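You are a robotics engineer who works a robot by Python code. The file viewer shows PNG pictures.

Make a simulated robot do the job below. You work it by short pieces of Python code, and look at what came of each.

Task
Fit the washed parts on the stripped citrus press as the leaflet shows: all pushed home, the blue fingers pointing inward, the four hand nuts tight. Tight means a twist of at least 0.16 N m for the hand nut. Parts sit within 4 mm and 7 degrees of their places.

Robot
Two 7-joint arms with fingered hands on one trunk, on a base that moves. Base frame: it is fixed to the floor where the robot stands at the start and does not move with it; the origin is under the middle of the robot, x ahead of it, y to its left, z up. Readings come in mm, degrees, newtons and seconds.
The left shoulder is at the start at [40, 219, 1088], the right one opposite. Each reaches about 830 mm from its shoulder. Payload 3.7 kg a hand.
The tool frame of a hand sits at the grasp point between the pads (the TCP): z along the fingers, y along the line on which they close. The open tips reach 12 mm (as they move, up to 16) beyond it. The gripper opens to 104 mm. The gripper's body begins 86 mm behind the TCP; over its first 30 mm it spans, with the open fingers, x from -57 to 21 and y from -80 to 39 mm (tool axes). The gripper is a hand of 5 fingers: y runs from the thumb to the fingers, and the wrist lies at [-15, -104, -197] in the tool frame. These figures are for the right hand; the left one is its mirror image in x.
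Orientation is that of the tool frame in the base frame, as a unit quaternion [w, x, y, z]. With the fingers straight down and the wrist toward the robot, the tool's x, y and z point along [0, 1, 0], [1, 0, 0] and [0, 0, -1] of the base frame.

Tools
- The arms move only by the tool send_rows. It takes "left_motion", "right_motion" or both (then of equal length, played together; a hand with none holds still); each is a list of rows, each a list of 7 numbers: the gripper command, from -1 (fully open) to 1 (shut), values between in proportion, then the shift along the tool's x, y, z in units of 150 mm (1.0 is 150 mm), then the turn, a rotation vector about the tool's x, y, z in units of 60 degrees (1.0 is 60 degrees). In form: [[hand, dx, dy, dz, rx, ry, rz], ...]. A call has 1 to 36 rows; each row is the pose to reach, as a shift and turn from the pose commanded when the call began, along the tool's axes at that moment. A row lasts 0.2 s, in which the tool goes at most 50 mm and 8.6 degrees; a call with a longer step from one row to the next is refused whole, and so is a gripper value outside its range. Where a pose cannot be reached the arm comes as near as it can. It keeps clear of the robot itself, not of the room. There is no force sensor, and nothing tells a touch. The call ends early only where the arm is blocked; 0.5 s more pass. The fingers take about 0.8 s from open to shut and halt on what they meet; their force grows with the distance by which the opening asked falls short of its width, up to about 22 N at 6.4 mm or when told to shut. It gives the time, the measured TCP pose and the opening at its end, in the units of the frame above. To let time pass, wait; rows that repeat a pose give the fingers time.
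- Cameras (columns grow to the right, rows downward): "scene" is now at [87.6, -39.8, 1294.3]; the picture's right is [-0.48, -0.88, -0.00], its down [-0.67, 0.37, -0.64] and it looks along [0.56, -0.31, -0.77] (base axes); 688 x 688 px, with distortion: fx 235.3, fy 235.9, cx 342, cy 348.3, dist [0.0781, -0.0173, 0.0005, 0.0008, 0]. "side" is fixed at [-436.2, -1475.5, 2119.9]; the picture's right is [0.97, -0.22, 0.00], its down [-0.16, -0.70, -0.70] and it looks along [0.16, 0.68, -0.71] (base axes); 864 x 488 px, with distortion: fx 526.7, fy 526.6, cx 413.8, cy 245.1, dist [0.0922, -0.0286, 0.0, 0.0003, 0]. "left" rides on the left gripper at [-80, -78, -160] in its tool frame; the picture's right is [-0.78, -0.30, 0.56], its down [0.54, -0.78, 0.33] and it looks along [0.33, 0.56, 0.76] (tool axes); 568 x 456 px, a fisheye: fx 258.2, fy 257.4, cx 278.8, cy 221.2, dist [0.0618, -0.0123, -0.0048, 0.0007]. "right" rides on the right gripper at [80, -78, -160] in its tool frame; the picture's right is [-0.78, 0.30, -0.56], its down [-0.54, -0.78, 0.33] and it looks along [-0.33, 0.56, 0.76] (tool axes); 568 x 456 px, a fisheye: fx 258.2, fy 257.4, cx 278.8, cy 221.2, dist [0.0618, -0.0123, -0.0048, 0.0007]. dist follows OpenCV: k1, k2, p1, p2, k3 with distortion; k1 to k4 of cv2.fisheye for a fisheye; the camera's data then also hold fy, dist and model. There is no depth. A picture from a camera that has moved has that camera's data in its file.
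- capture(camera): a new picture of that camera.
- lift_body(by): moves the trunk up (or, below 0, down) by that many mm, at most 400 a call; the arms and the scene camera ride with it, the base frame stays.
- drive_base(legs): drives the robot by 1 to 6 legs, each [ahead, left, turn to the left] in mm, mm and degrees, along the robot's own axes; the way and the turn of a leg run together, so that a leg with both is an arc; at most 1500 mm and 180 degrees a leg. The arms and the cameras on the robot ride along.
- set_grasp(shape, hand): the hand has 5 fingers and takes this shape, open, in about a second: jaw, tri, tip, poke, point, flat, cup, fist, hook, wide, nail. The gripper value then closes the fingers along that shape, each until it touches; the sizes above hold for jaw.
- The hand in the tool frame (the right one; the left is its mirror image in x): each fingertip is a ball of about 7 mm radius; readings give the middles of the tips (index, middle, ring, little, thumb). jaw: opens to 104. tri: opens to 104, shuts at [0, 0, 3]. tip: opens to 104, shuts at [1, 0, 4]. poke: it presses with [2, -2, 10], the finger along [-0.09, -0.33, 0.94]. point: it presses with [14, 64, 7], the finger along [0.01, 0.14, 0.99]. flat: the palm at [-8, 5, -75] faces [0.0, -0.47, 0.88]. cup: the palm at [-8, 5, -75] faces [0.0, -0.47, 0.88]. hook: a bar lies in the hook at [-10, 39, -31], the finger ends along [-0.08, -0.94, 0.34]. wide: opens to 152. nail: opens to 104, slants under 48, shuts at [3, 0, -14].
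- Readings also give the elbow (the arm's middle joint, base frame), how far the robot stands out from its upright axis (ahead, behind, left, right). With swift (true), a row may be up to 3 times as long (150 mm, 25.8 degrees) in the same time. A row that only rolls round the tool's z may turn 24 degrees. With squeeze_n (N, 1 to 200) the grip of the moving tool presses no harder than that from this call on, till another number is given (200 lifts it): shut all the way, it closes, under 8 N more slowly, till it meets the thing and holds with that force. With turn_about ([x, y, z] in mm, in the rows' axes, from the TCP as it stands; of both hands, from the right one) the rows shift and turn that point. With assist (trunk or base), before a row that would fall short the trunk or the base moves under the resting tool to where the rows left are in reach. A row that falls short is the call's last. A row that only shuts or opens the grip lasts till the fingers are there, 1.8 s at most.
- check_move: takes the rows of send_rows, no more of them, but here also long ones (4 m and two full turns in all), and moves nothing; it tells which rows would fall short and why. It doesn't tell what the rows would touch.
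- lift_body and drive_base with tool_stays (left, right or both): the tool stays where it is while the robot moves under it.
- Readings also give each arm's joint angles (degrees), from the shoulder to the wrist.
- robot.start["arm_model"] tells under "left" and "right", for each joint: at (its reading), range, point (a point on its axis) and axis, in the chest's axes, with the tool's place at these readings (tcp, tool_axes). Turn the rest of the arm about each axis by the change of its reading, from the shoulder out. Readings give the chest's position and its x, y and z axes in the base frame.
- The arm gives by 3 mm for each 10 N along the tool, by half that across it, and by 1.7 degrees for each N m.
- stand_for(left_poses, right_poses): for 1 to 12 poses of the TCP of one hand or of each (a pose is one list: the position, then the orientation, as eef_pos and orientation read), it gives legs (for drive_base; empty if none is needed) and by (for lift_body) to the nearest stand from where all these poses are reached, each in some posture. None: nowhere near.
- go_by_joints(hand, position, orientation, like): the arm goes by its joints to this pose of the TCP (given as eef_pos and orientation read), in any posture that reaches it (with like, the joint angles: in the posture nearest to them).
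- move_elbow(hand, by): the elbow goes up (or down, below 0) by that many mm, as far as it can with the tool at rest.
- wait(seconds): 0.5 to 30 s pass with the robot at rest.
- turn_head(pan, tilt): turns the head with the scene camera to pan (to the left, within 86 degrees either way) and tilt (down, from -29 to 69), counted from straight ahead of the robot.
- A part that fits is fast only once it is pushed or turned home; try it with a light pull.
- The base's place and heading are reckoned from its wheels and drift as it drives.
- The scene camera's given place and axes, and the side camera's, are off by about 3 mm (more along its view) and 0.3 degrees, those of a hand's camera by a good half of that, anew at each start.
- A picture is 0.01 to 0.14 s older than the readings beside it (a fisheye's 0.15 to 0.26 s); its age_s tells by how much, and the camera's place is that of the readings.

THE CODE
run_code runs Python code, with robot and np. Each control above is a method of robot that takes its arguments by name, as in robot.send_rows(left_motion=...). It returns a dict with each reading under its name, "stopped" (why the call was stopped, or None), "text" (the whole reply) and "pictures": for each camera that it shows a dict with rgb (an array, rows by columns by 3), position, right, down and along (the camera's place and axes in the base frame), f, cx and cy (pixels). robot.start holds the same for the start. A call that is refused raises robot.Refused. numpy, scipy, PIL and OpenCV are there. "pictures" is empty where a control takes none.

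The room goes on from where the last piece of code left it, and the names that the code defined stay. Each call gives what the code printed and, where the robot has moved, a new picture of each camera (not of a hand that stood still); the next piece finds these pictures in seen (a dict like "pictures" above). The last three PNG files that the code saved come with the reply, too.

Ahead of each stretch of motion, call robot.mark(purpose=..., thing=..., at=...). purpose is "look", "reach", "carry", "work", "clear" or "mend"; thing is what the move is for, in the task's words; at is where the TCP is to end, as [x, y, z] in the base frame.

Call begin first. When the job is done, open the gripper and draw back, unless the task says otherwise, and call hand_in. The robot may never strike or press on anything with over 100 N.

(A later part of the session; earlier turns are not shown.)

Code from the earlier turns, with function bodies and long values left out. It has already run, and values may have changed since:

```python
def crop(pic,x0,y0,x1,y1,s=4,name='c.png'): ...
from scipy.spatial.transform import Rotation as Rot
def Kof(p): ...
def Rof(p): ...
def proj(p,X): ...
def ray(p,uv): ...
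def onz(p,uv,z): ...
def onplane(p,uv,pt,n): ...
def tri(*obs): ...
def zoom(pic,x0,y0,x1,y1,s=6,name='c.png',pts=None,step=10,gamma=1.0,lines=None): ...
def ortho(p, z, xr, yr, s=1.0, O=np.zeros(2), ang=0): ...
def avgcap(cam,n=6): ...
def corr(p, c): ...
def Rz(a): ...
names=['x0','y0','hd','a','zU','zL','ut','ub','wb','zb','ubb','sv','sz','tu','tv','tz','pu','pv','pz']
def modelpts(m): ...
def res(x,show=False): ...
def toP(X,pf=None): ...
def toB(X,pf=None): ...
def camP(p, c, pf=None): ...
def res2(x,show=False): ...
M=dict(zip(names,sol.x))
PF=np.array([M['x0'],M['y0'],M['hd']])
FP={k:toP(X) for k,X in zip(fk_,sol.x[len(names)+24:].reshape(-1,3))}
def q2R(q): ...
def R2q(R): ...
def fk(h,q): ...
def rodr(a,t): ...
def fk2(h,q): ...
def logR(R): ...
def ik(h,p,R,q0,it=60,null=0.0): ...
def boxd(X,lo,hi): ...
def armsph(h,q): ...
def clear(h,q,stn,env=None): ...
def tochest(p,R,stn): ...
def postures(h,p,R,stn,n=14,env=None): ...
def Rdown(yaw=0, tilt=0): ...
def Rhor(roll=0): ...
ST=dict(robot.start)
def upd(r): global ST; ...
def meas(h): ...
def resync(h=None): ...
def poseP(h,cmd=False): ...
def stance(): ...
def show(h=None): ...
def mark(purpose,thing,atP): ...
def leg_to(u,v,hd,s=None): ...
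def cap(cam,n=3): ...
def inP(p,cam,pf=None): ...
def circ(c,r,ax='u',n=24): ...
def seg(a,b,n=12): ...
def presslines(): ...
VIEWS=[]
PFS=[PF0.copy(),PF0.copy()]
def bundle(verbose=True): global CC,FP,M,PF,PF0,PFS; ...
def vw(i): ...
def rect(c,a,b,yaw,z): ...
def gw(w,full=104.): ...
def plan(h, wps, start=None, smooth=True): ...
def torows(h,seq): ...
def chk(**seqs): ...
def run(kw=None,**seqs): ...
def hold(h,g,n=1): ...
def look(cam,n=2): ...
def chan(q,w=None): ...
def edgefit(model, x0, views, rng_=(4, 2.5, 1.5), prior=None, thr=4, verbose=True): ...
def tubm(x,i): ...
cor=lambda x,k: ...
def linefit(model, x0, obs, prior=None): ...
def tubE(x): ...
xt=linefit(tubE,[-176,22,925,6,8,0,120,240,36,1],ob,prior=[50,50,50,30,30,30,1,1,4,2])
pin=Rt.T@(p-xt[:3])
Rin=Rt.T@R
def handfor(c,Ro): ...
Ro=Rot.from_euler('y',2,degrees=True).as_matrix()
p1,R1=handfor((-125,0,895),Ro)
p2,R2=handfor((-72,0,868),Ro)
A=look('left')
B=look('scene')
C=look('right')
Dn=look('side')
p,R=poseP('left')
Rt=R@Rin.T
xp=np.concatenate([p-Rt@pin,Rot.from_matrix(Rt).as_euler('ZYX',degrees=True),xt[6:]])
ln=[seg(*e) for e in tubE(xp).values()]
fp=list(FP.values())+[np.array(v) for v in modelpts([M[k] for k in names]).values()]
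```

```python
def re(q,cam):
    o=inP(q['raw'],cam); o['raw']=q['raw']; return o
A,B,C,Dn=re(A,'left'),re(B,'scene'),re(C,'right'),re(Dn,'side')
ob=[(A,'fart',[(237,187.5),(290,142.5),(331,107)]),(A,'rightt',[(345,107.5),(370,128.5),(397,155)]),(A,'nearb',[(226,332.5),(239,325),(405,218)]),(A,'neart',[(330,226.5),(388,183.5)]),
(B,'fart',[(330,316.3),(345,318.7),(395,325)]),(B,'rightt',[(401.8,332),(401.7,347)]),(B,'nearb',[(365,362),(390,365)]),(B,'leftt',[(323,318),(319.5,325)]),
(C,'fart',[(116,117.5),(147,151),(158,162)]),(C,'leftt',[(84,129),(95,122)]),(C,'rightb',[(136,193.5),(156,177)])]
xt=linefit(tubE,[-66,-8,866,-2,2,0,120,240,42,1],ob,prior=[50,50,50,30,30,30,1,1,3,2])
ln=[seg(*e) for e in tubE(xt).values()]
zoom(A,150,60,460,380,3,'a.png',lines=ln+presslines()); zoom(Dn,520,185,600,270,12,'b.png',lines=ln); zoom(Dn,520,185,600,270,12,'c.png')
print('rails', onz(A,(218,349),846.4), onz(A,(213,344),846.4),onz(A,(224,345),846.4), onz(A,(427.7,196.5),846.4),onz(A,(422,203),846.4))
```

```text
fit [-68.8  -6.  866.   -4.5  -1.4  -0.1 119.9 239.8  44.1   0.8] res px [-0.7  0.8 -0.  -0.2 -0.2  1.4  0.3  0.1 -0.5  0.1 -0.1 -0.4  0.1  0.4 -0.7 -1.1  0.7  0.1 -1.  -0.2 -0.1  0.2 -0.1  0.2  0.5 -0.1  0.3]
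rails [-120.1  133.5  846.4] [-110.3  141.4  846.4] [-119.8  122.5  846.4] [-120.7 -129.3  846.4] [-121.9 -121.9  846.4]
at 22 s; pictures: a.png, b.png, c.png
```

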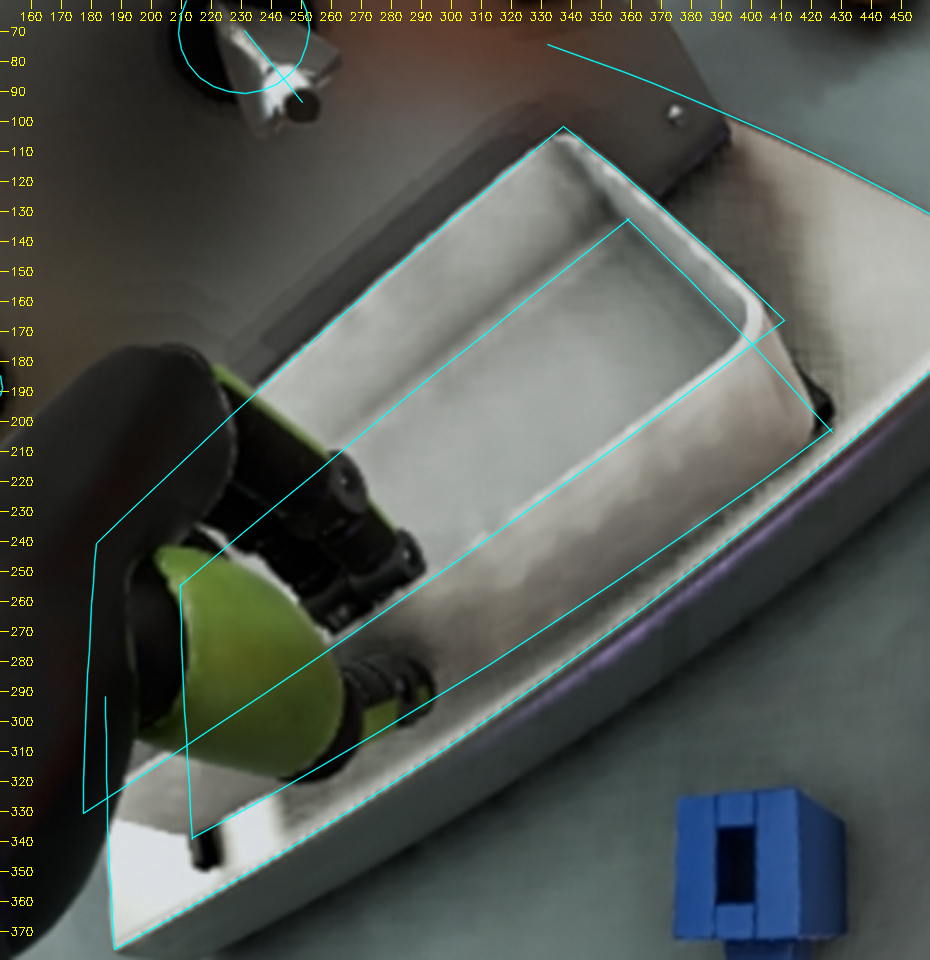

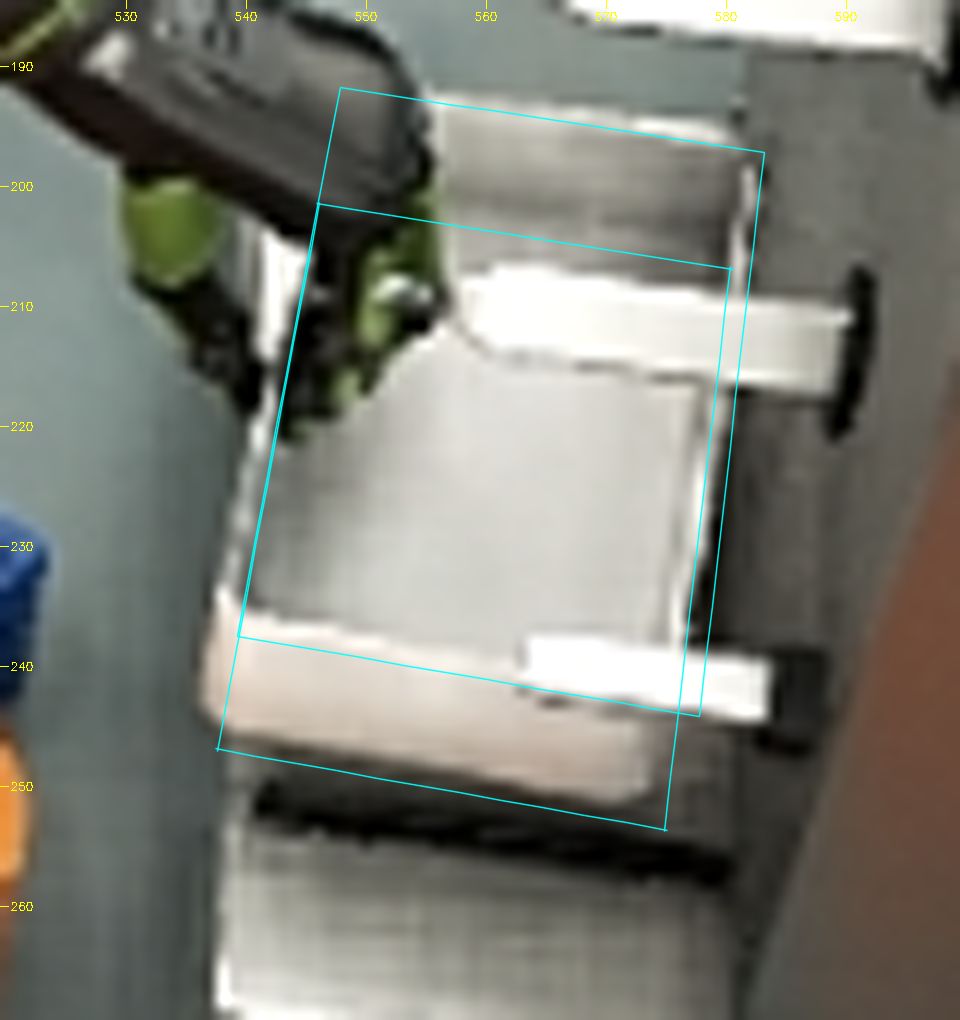

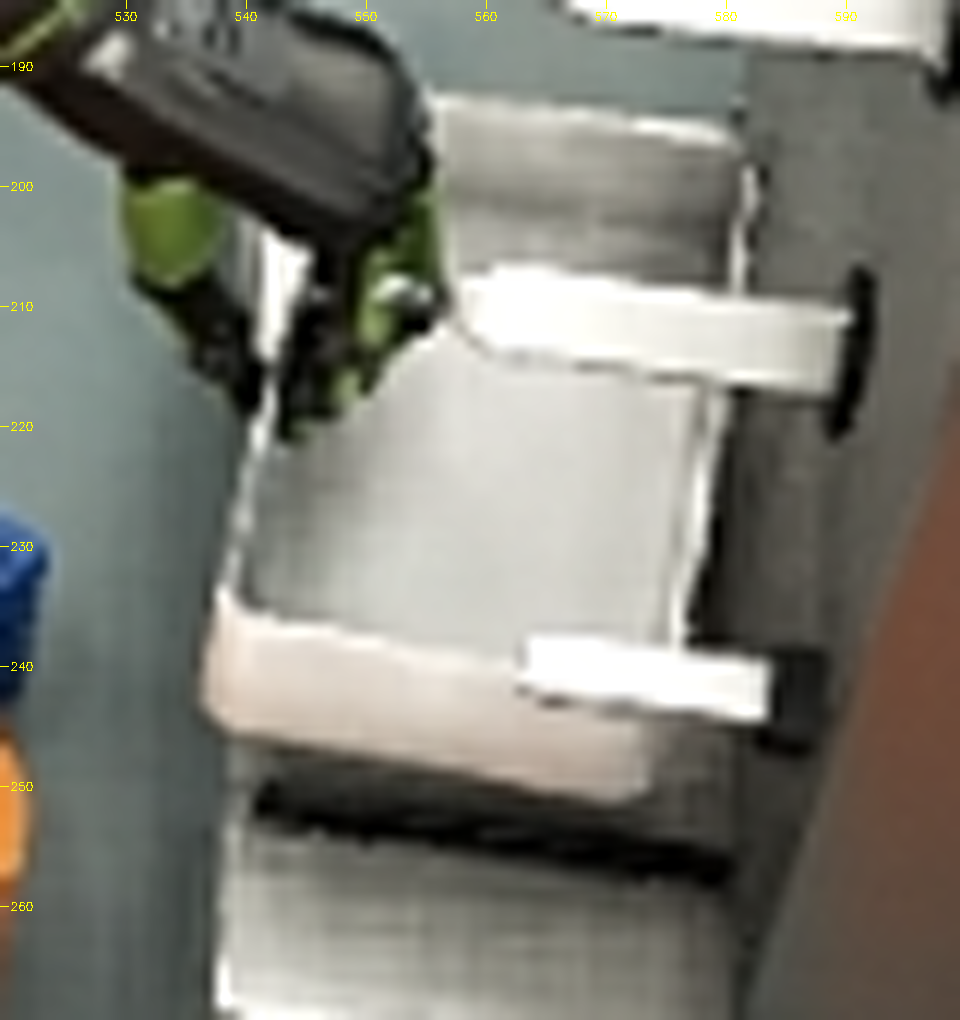

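```python
ob+=[(Dn,'fart',[(582.4,200),(577,236)]),(Dn,'neart',[(540.8,218),(538,232)]),(Dn,'rightb',[(540,245.3),(570,251.3)]),(Dn,'leftt',[(557,192.5),(578,195.3)]),(Dn,'rightt',[(542,235.6),(560,239)])]
xt=linefit(tubE,[-66,-8,866,-2,2,0,120,240,42,1],ob,prior=[50,50,50,30,30,30,3,3,3,2])
ln=[seg(*e) for e in tubE(xt).values()]
fp=[np.array(v) for v in modelpts([M[k] for k in names]).values()]
zoom(Dn,520,140,660,300,7,'b.png',lines=ln+presslines(),pts=fp)
```

```text
fit [-73.8  -5.9 872.6  -5.2   0.4  -0.5 121.6 237.6  41.2   0.3] res px [-0.5  1.1  0.4 -0.  -0.2  1.   0.3  0.  -2.1  0.2 -0.2 -0.5  0.   0.2 -0.7 -1.3  0.9  0.2 -0.6 -0.  -0.4 -0.5 -0.8 -0.3  0.3 -1.2 -0.2  0.   0.5  0.6  0.5
 -0.1  0.1 -0.   1.   0.6  0.8]
at 22 s; pictures: b.png
```

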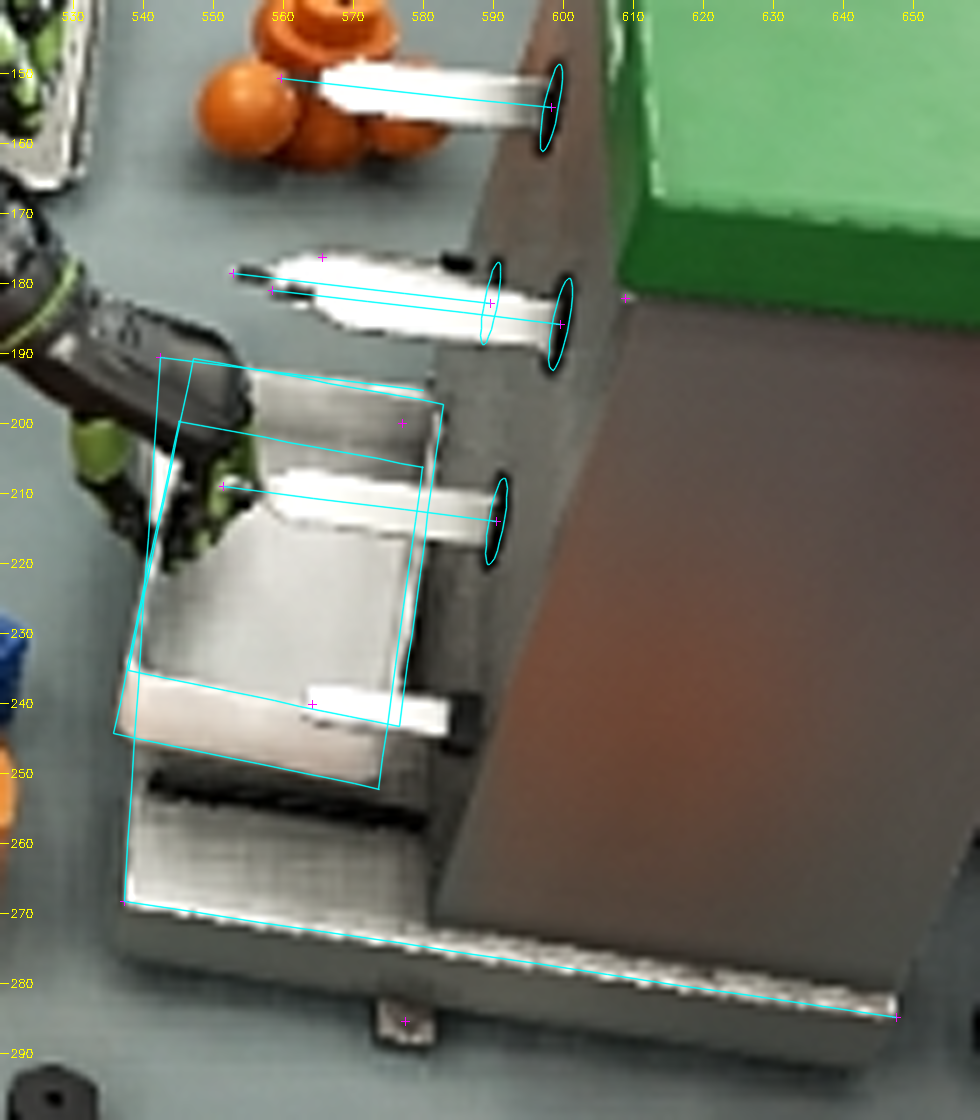

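```python
resync('left'); p,R=poseP('left'); Rt=Rot.from_euler('ZYX',xt[3:6],degrees=True).as_matrix(); pin=Rt.T@(p-xt[:3]); Rin=Rt.T@R; print(pin)
p1,R1=handfor((-66,0,863),np.eye(3)); p2,R2=handfor((-63,0,848),np.eye(3))
r=run(left=plan('left',[(p1,R1,1.0,8,2.5),(p2,R2,1.0,6)])); show('left'); print(ST['left_fingertips'])
A=look('left'); B=look('scene'); C=look('right'); Dn=look('side')
p,R=poseP('left'); Rt=R@Rin.T; xp=np.concatenate([p-Rt@pin,Rot.from_matrix(Rt).as_euler('ZYX',degrees=True),xt[6:]]); print(xp)
ln=[seg(*e) for e in tubE(xp).values()]
zoom(A,150,60,460,380,4,'a.png',lines=ln); zoom(C,50,100,190,225,9,'b.png',lines=ln); zoom(Dn,520,185,600,270,12,'c.png',lines=ln)
```

```text
[-54.   -8.8  24.9]
left P [-116.3  -10.5  878.2] err [ 0.7 -1.7  5.3] [-0.4 -0.5 -0.3] w 0.1 q [  90.    4. -114.   92.   34.  -68.   99.] elb [-341.   259.6 1160.8] (123, 'shL', 80)
stance [-658.6  -20.4    8.8 1167.7] t 24.1
[[-5.3, -0.3, 1.1], [12.5, 0.2, 1.8], [26.3, 0.2, 0.0], [42.2, 3.7, -12.4], [7.3, -13.1, 2.9]]
[-62.1  -2.2 853.7  -0.3  -0.5  -0.4 121.6 237.6  41.2   0.3]
at 24 s; pictures: scene, left, side, a.png, b.png, c.png
```

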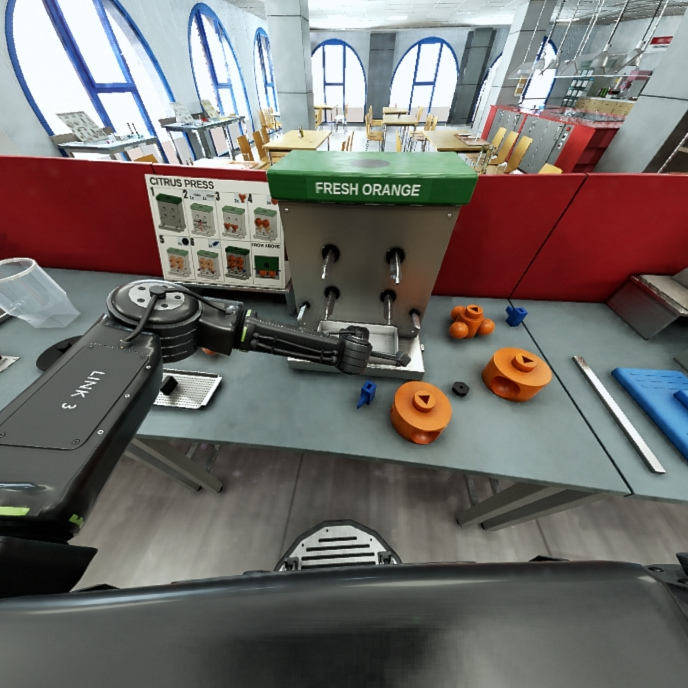

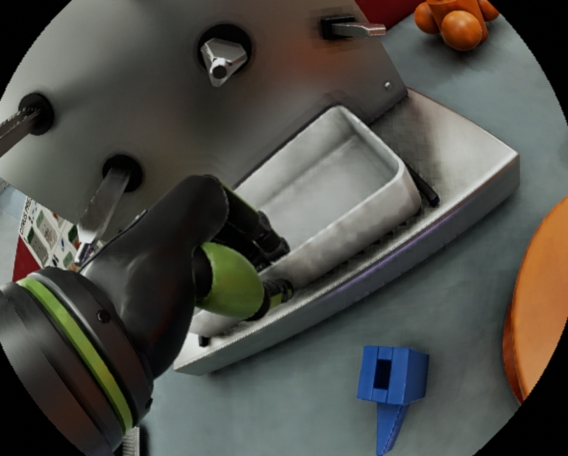

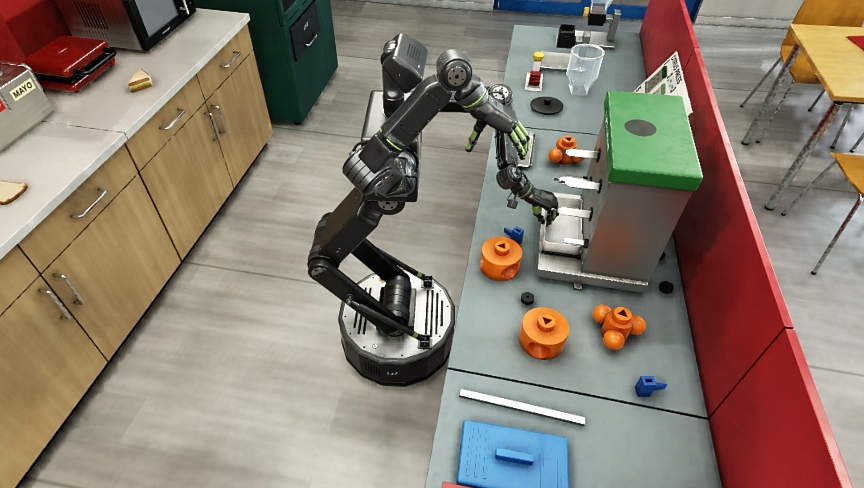

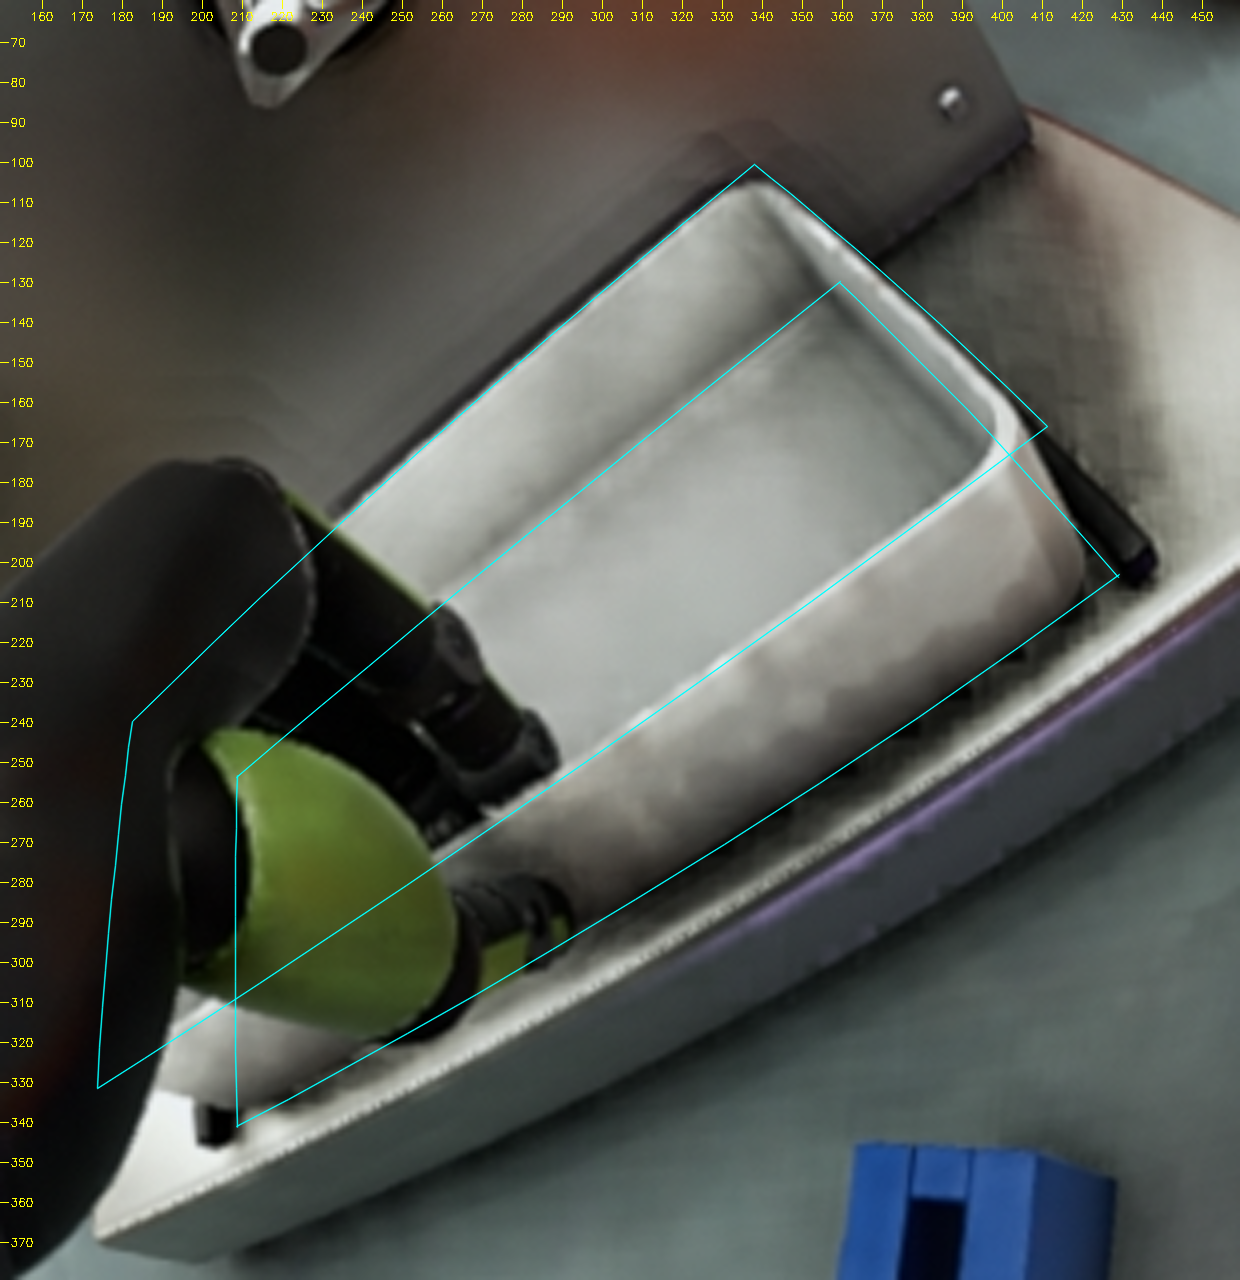

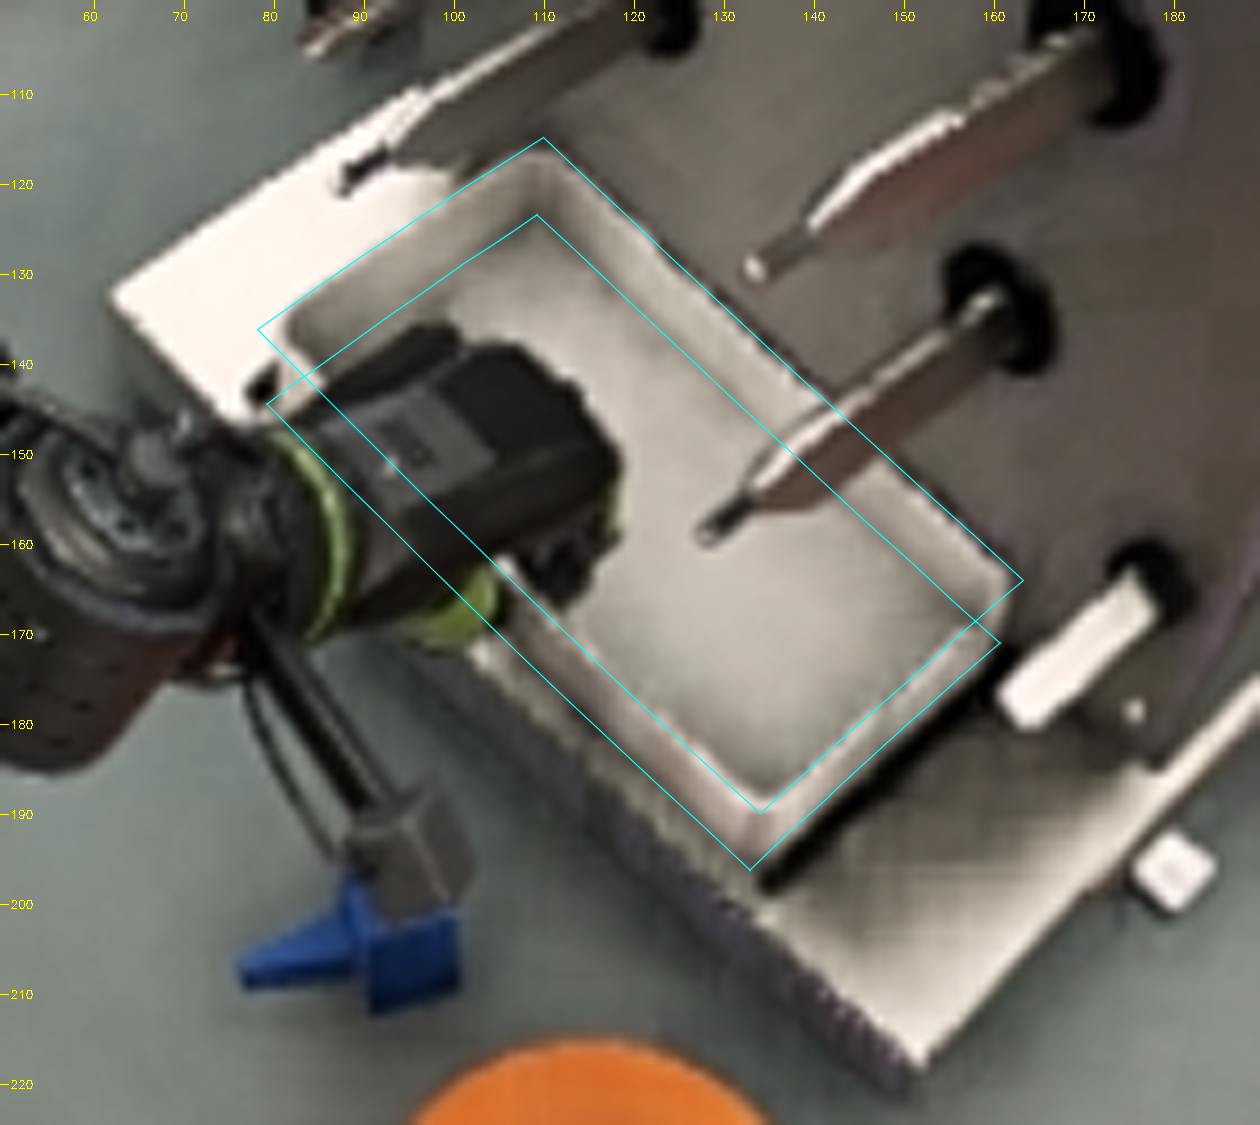

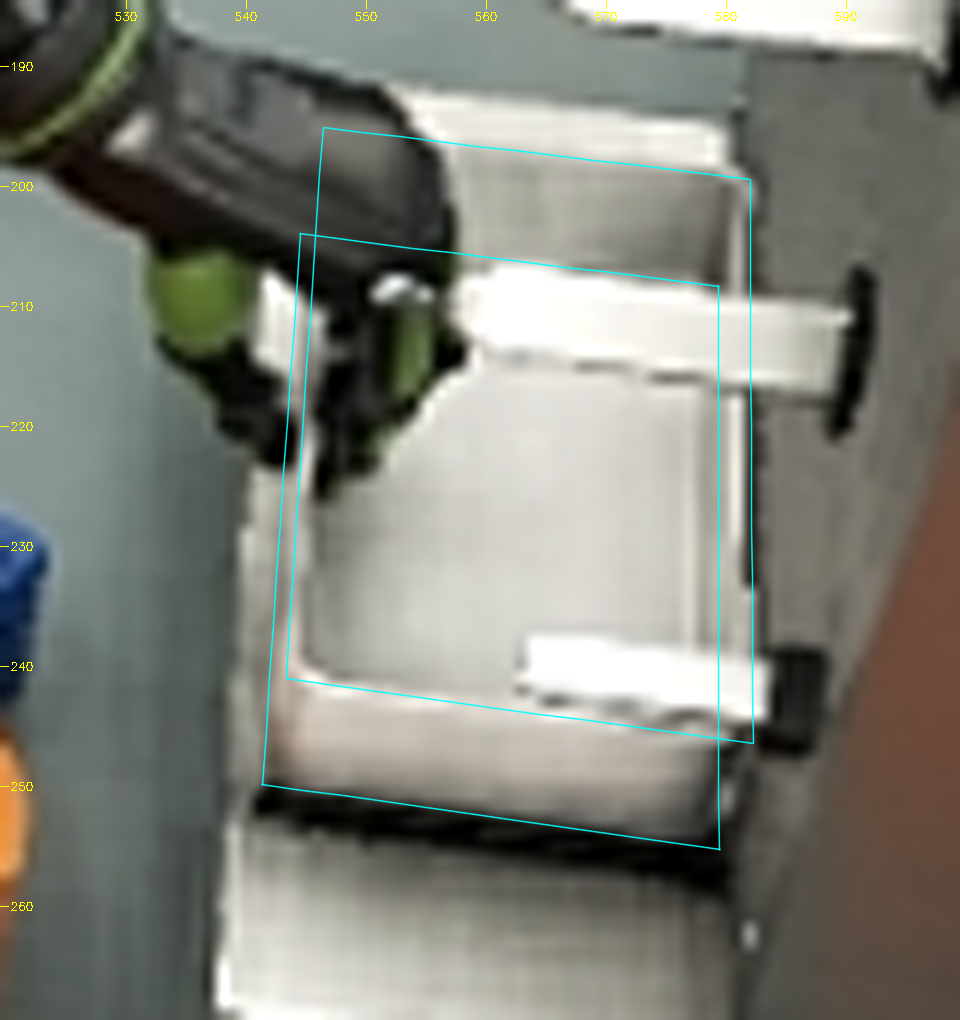

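```python
zoom(A,165,290,275,380,11,'a.png',gamma=.8); zoom(A,370,150,460,240,12,'b.png',gamma=.7)
zoom(B,280,310,430,390,9,'c.png',lines=ln)
for uv in [(408,216),(350,255),(305,285),(240,321.5),(220,333)]: print(uv,onz(A,uv,846.4),onz(A,uv,853))
print([onz(A,uv,846.4) for uv in[(173.3,370),(300,307.5),(440,214.5)]])
```

```text
(408, 216) [-116.  -103.9  846.4] [-120.7 -103.5  853. ]
(350, 255) [-115.4  -51.1  846.4] [-120.1  -52.8  853. ]
(305, 285) [-116.5   -5.9  846.4] [-121.1   -9.5  853. ]
(240, 321.5) [-114.8   73.9  846.4] [-119.5   67.   853. ]
(220, 333) [-115.2  105.2  846.4] [-119.9   97.1  853. ]
[array([-132.2,  201. ,  846.4]), array([-133. ,    4.1,  846.4]), array([-131. , -122.6,  846.4])]
at 24 s; pictures: a.png, b.png, c.png
```

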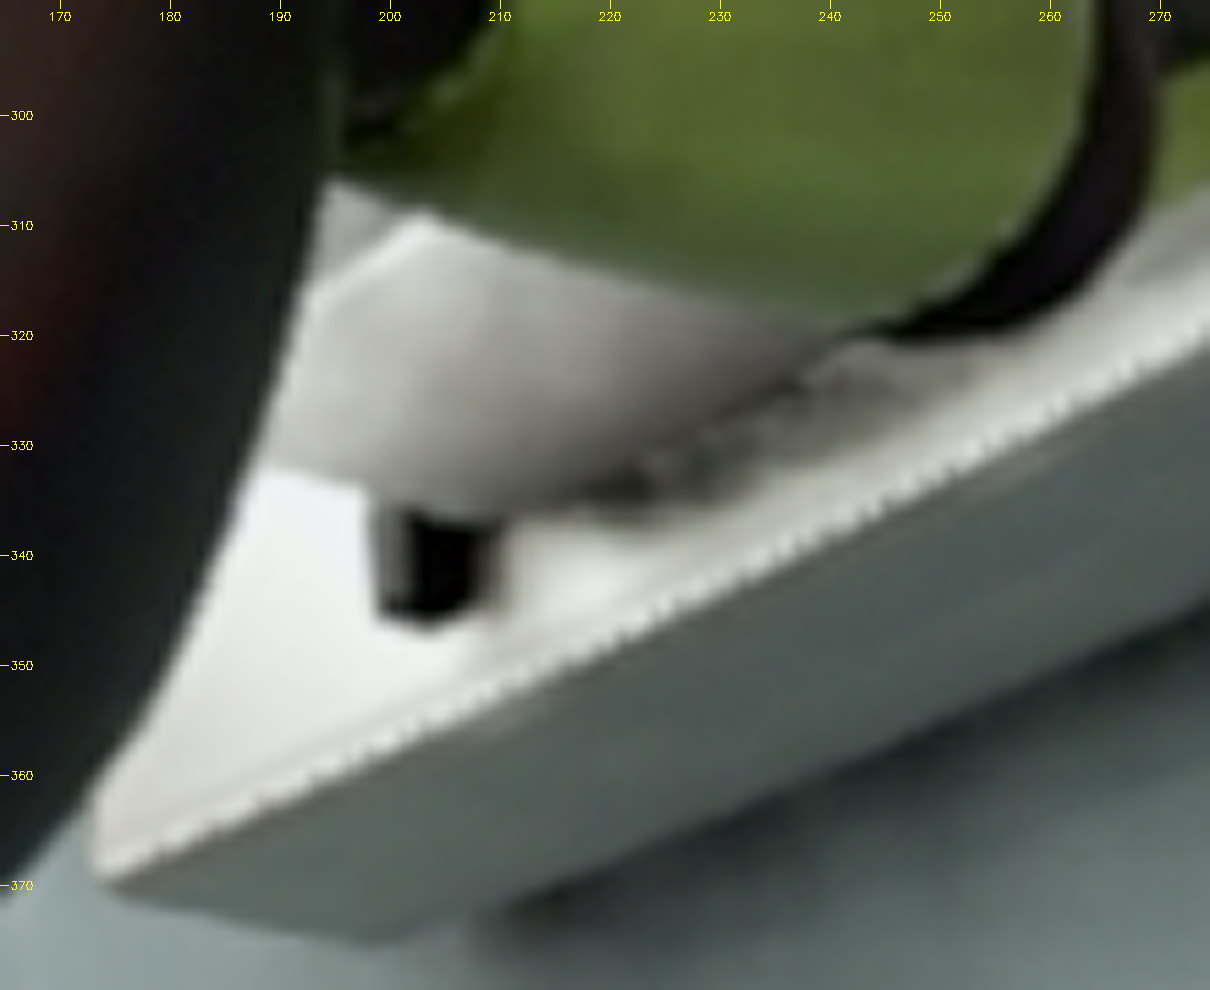

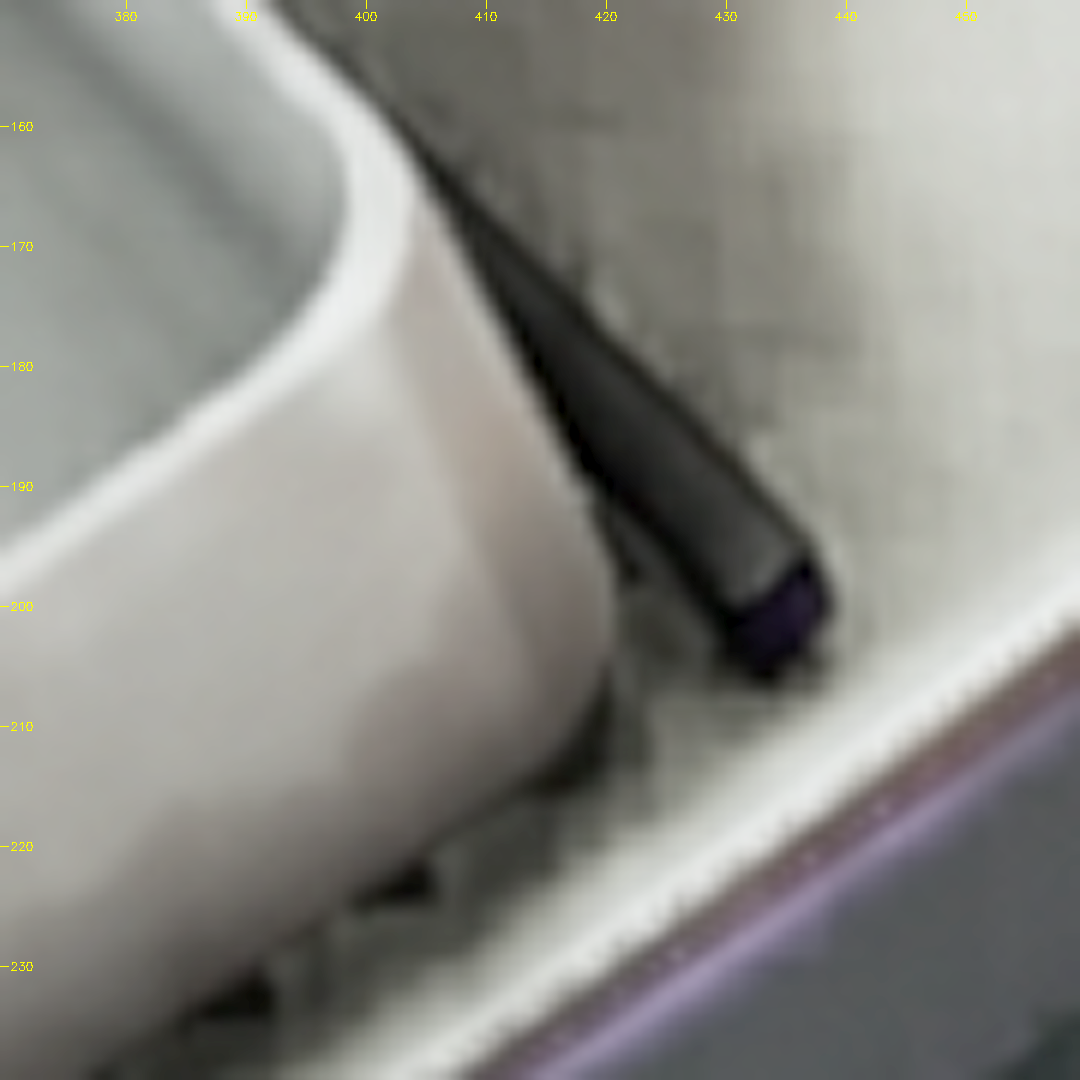

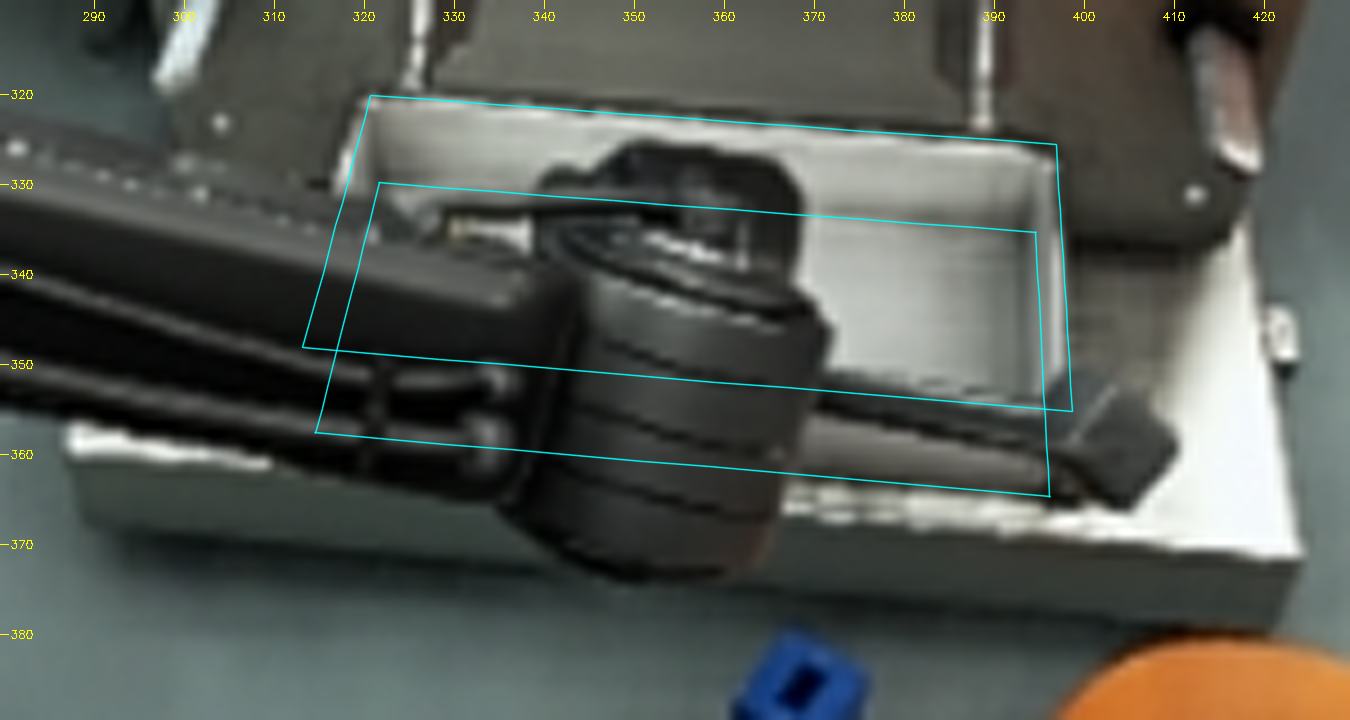

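```python
mark('clear','juice tub',(-150,-5,940))
r=run(left=hold('left',gw(26))); show('left'); print(ST['left_fingertips'])
A0,Dn0=A,Dn
A=look('left'); B=look('scene'); C=look('right'); Dn=look('side')
zoom(A,150,60,460,380,4,'a.png',lines=ln); zoom(Dn,520,185,600,270,12,'c.png',lines=ln)
```

```text
left P [-115.7  -10.1  872.6] err [ 1.3 -1.4 -0.3] [-0.4 -0.5 -0.3] w 26.3 q [  90.    4. -114.   92.   33.  -67.   99.] elb [-338.1  259.1 1162.5] (123, 'shL', 80)
stance [-658.3  -20.3    8.8 1166.6] t 25.7
[[-6.4, 19.8, 3.7], [11.2, 20.6, 4.4], [26.7, 21.4, 0.7], [43.1, 23.8, -12.1], [-0.8, -21.1, 2.5]]
at 26 s; pictures: scene, left, side, a.png, c.png
```

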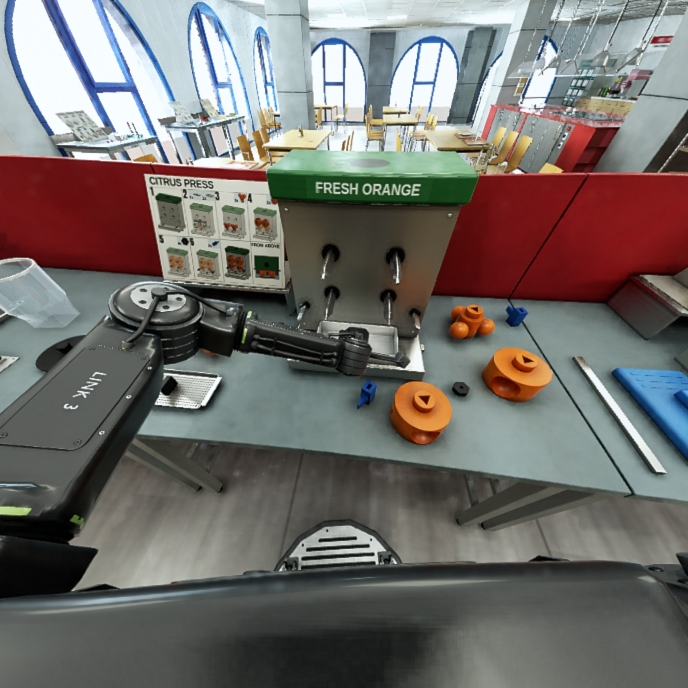

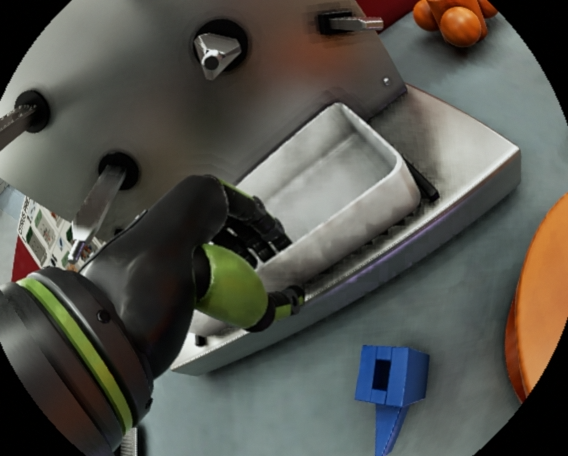

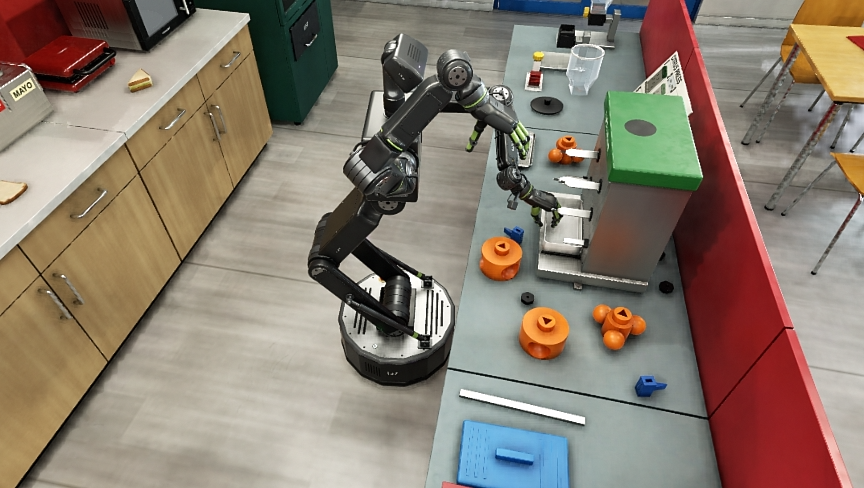

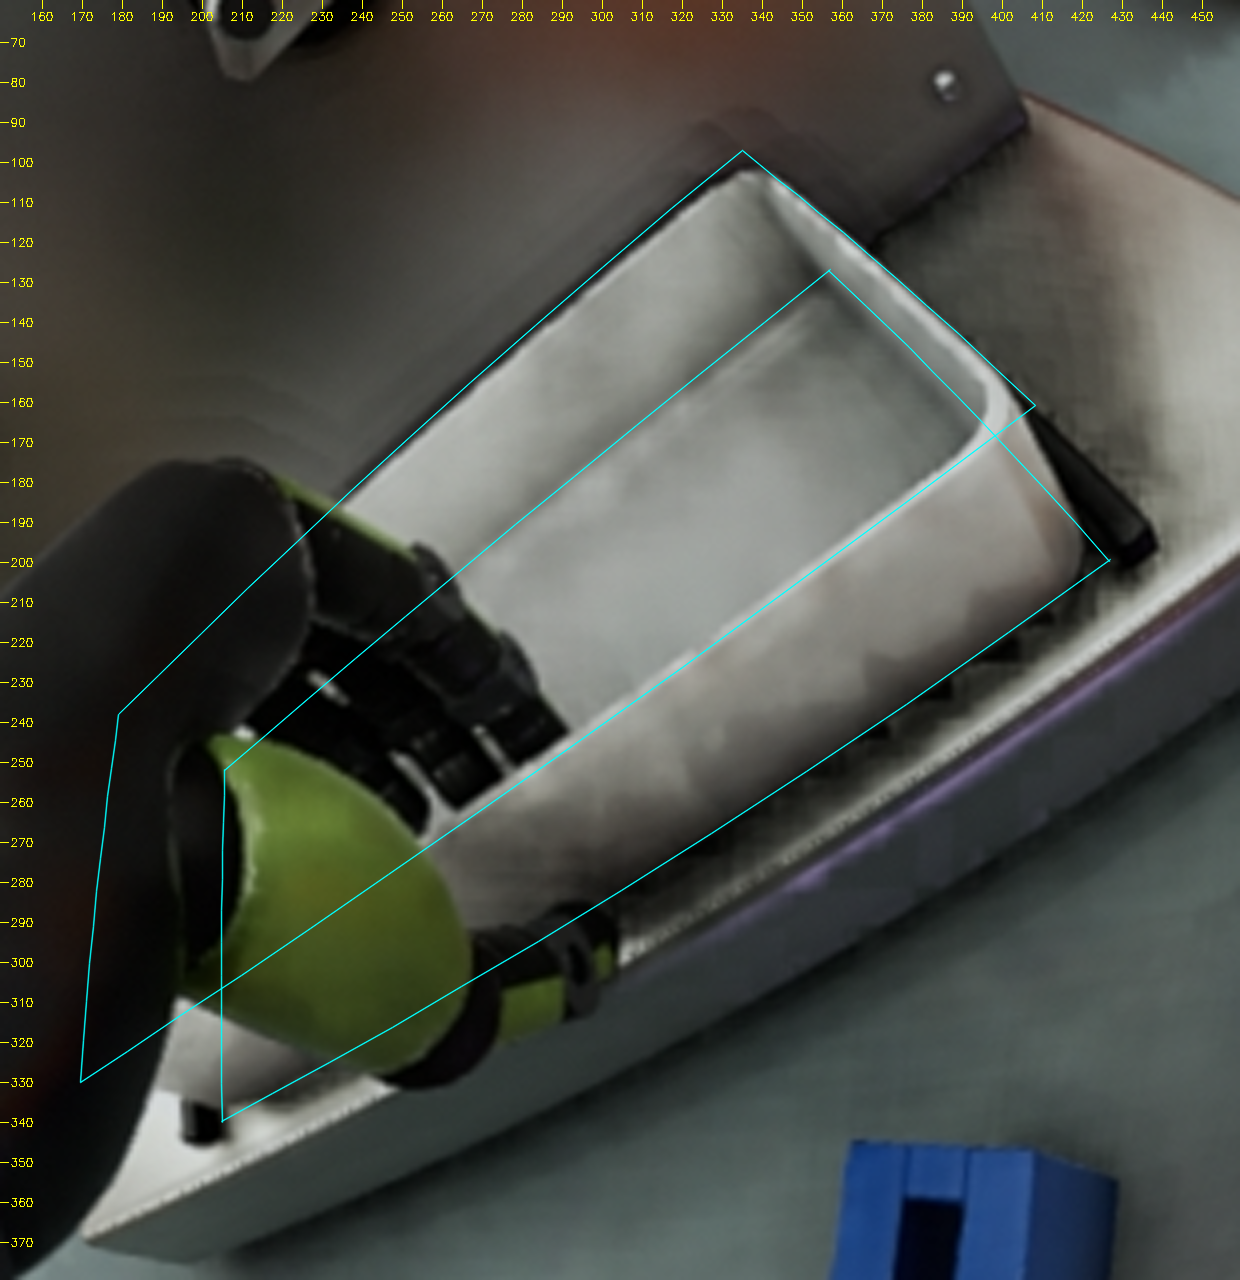

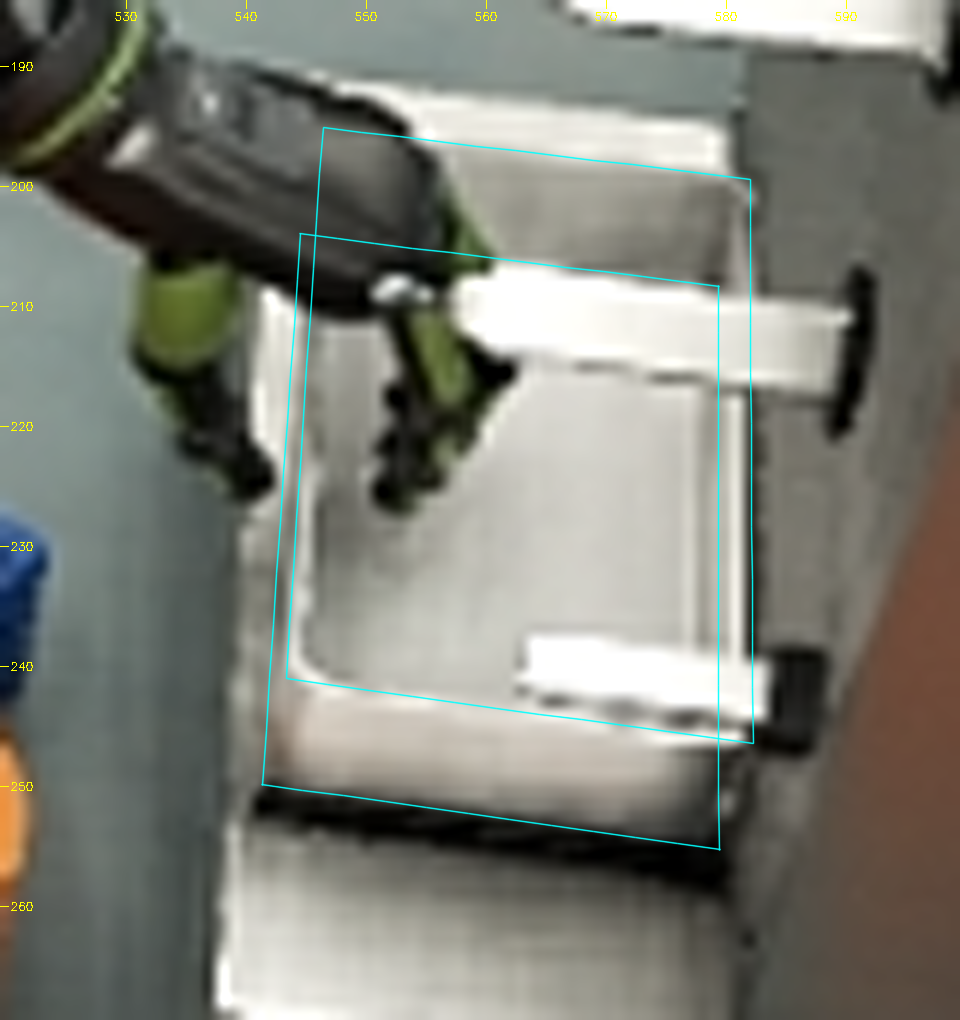

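```python
resync('left'); p,R=poseP('left')
r=run(left=plan('left',[(p+[-6,0,38],None,None,20),((-200,40,945),Rdown(0,15),gw(50),35)])); show('left')
A=look('left',3); B=look('scene',3); C=look('right',3); Dn=look('side',3)
zoom(A,100,20,420,300,4,'a.png',lines=ln); zoom(B,280,300,430,390,9,'b.png',lines=ln); zoom(C,50,100,190,225,9,'c.png',lines=ln)
```

```text
left P [-201.    36.3  944.5] err [-1.  -3.7 -0.5] [0.3 0.  0.4] w 48.8 q [  99.   18. -110.  120.   36.  -80.  107.] elb [-364.9  327.3 1205.3] (143, 'shL', 149)
stance [-658.4  -20.     8.8 1165.7] t 27.4
at 27 s; pictures: scene, left, side, a.png, b.png, c.png
```

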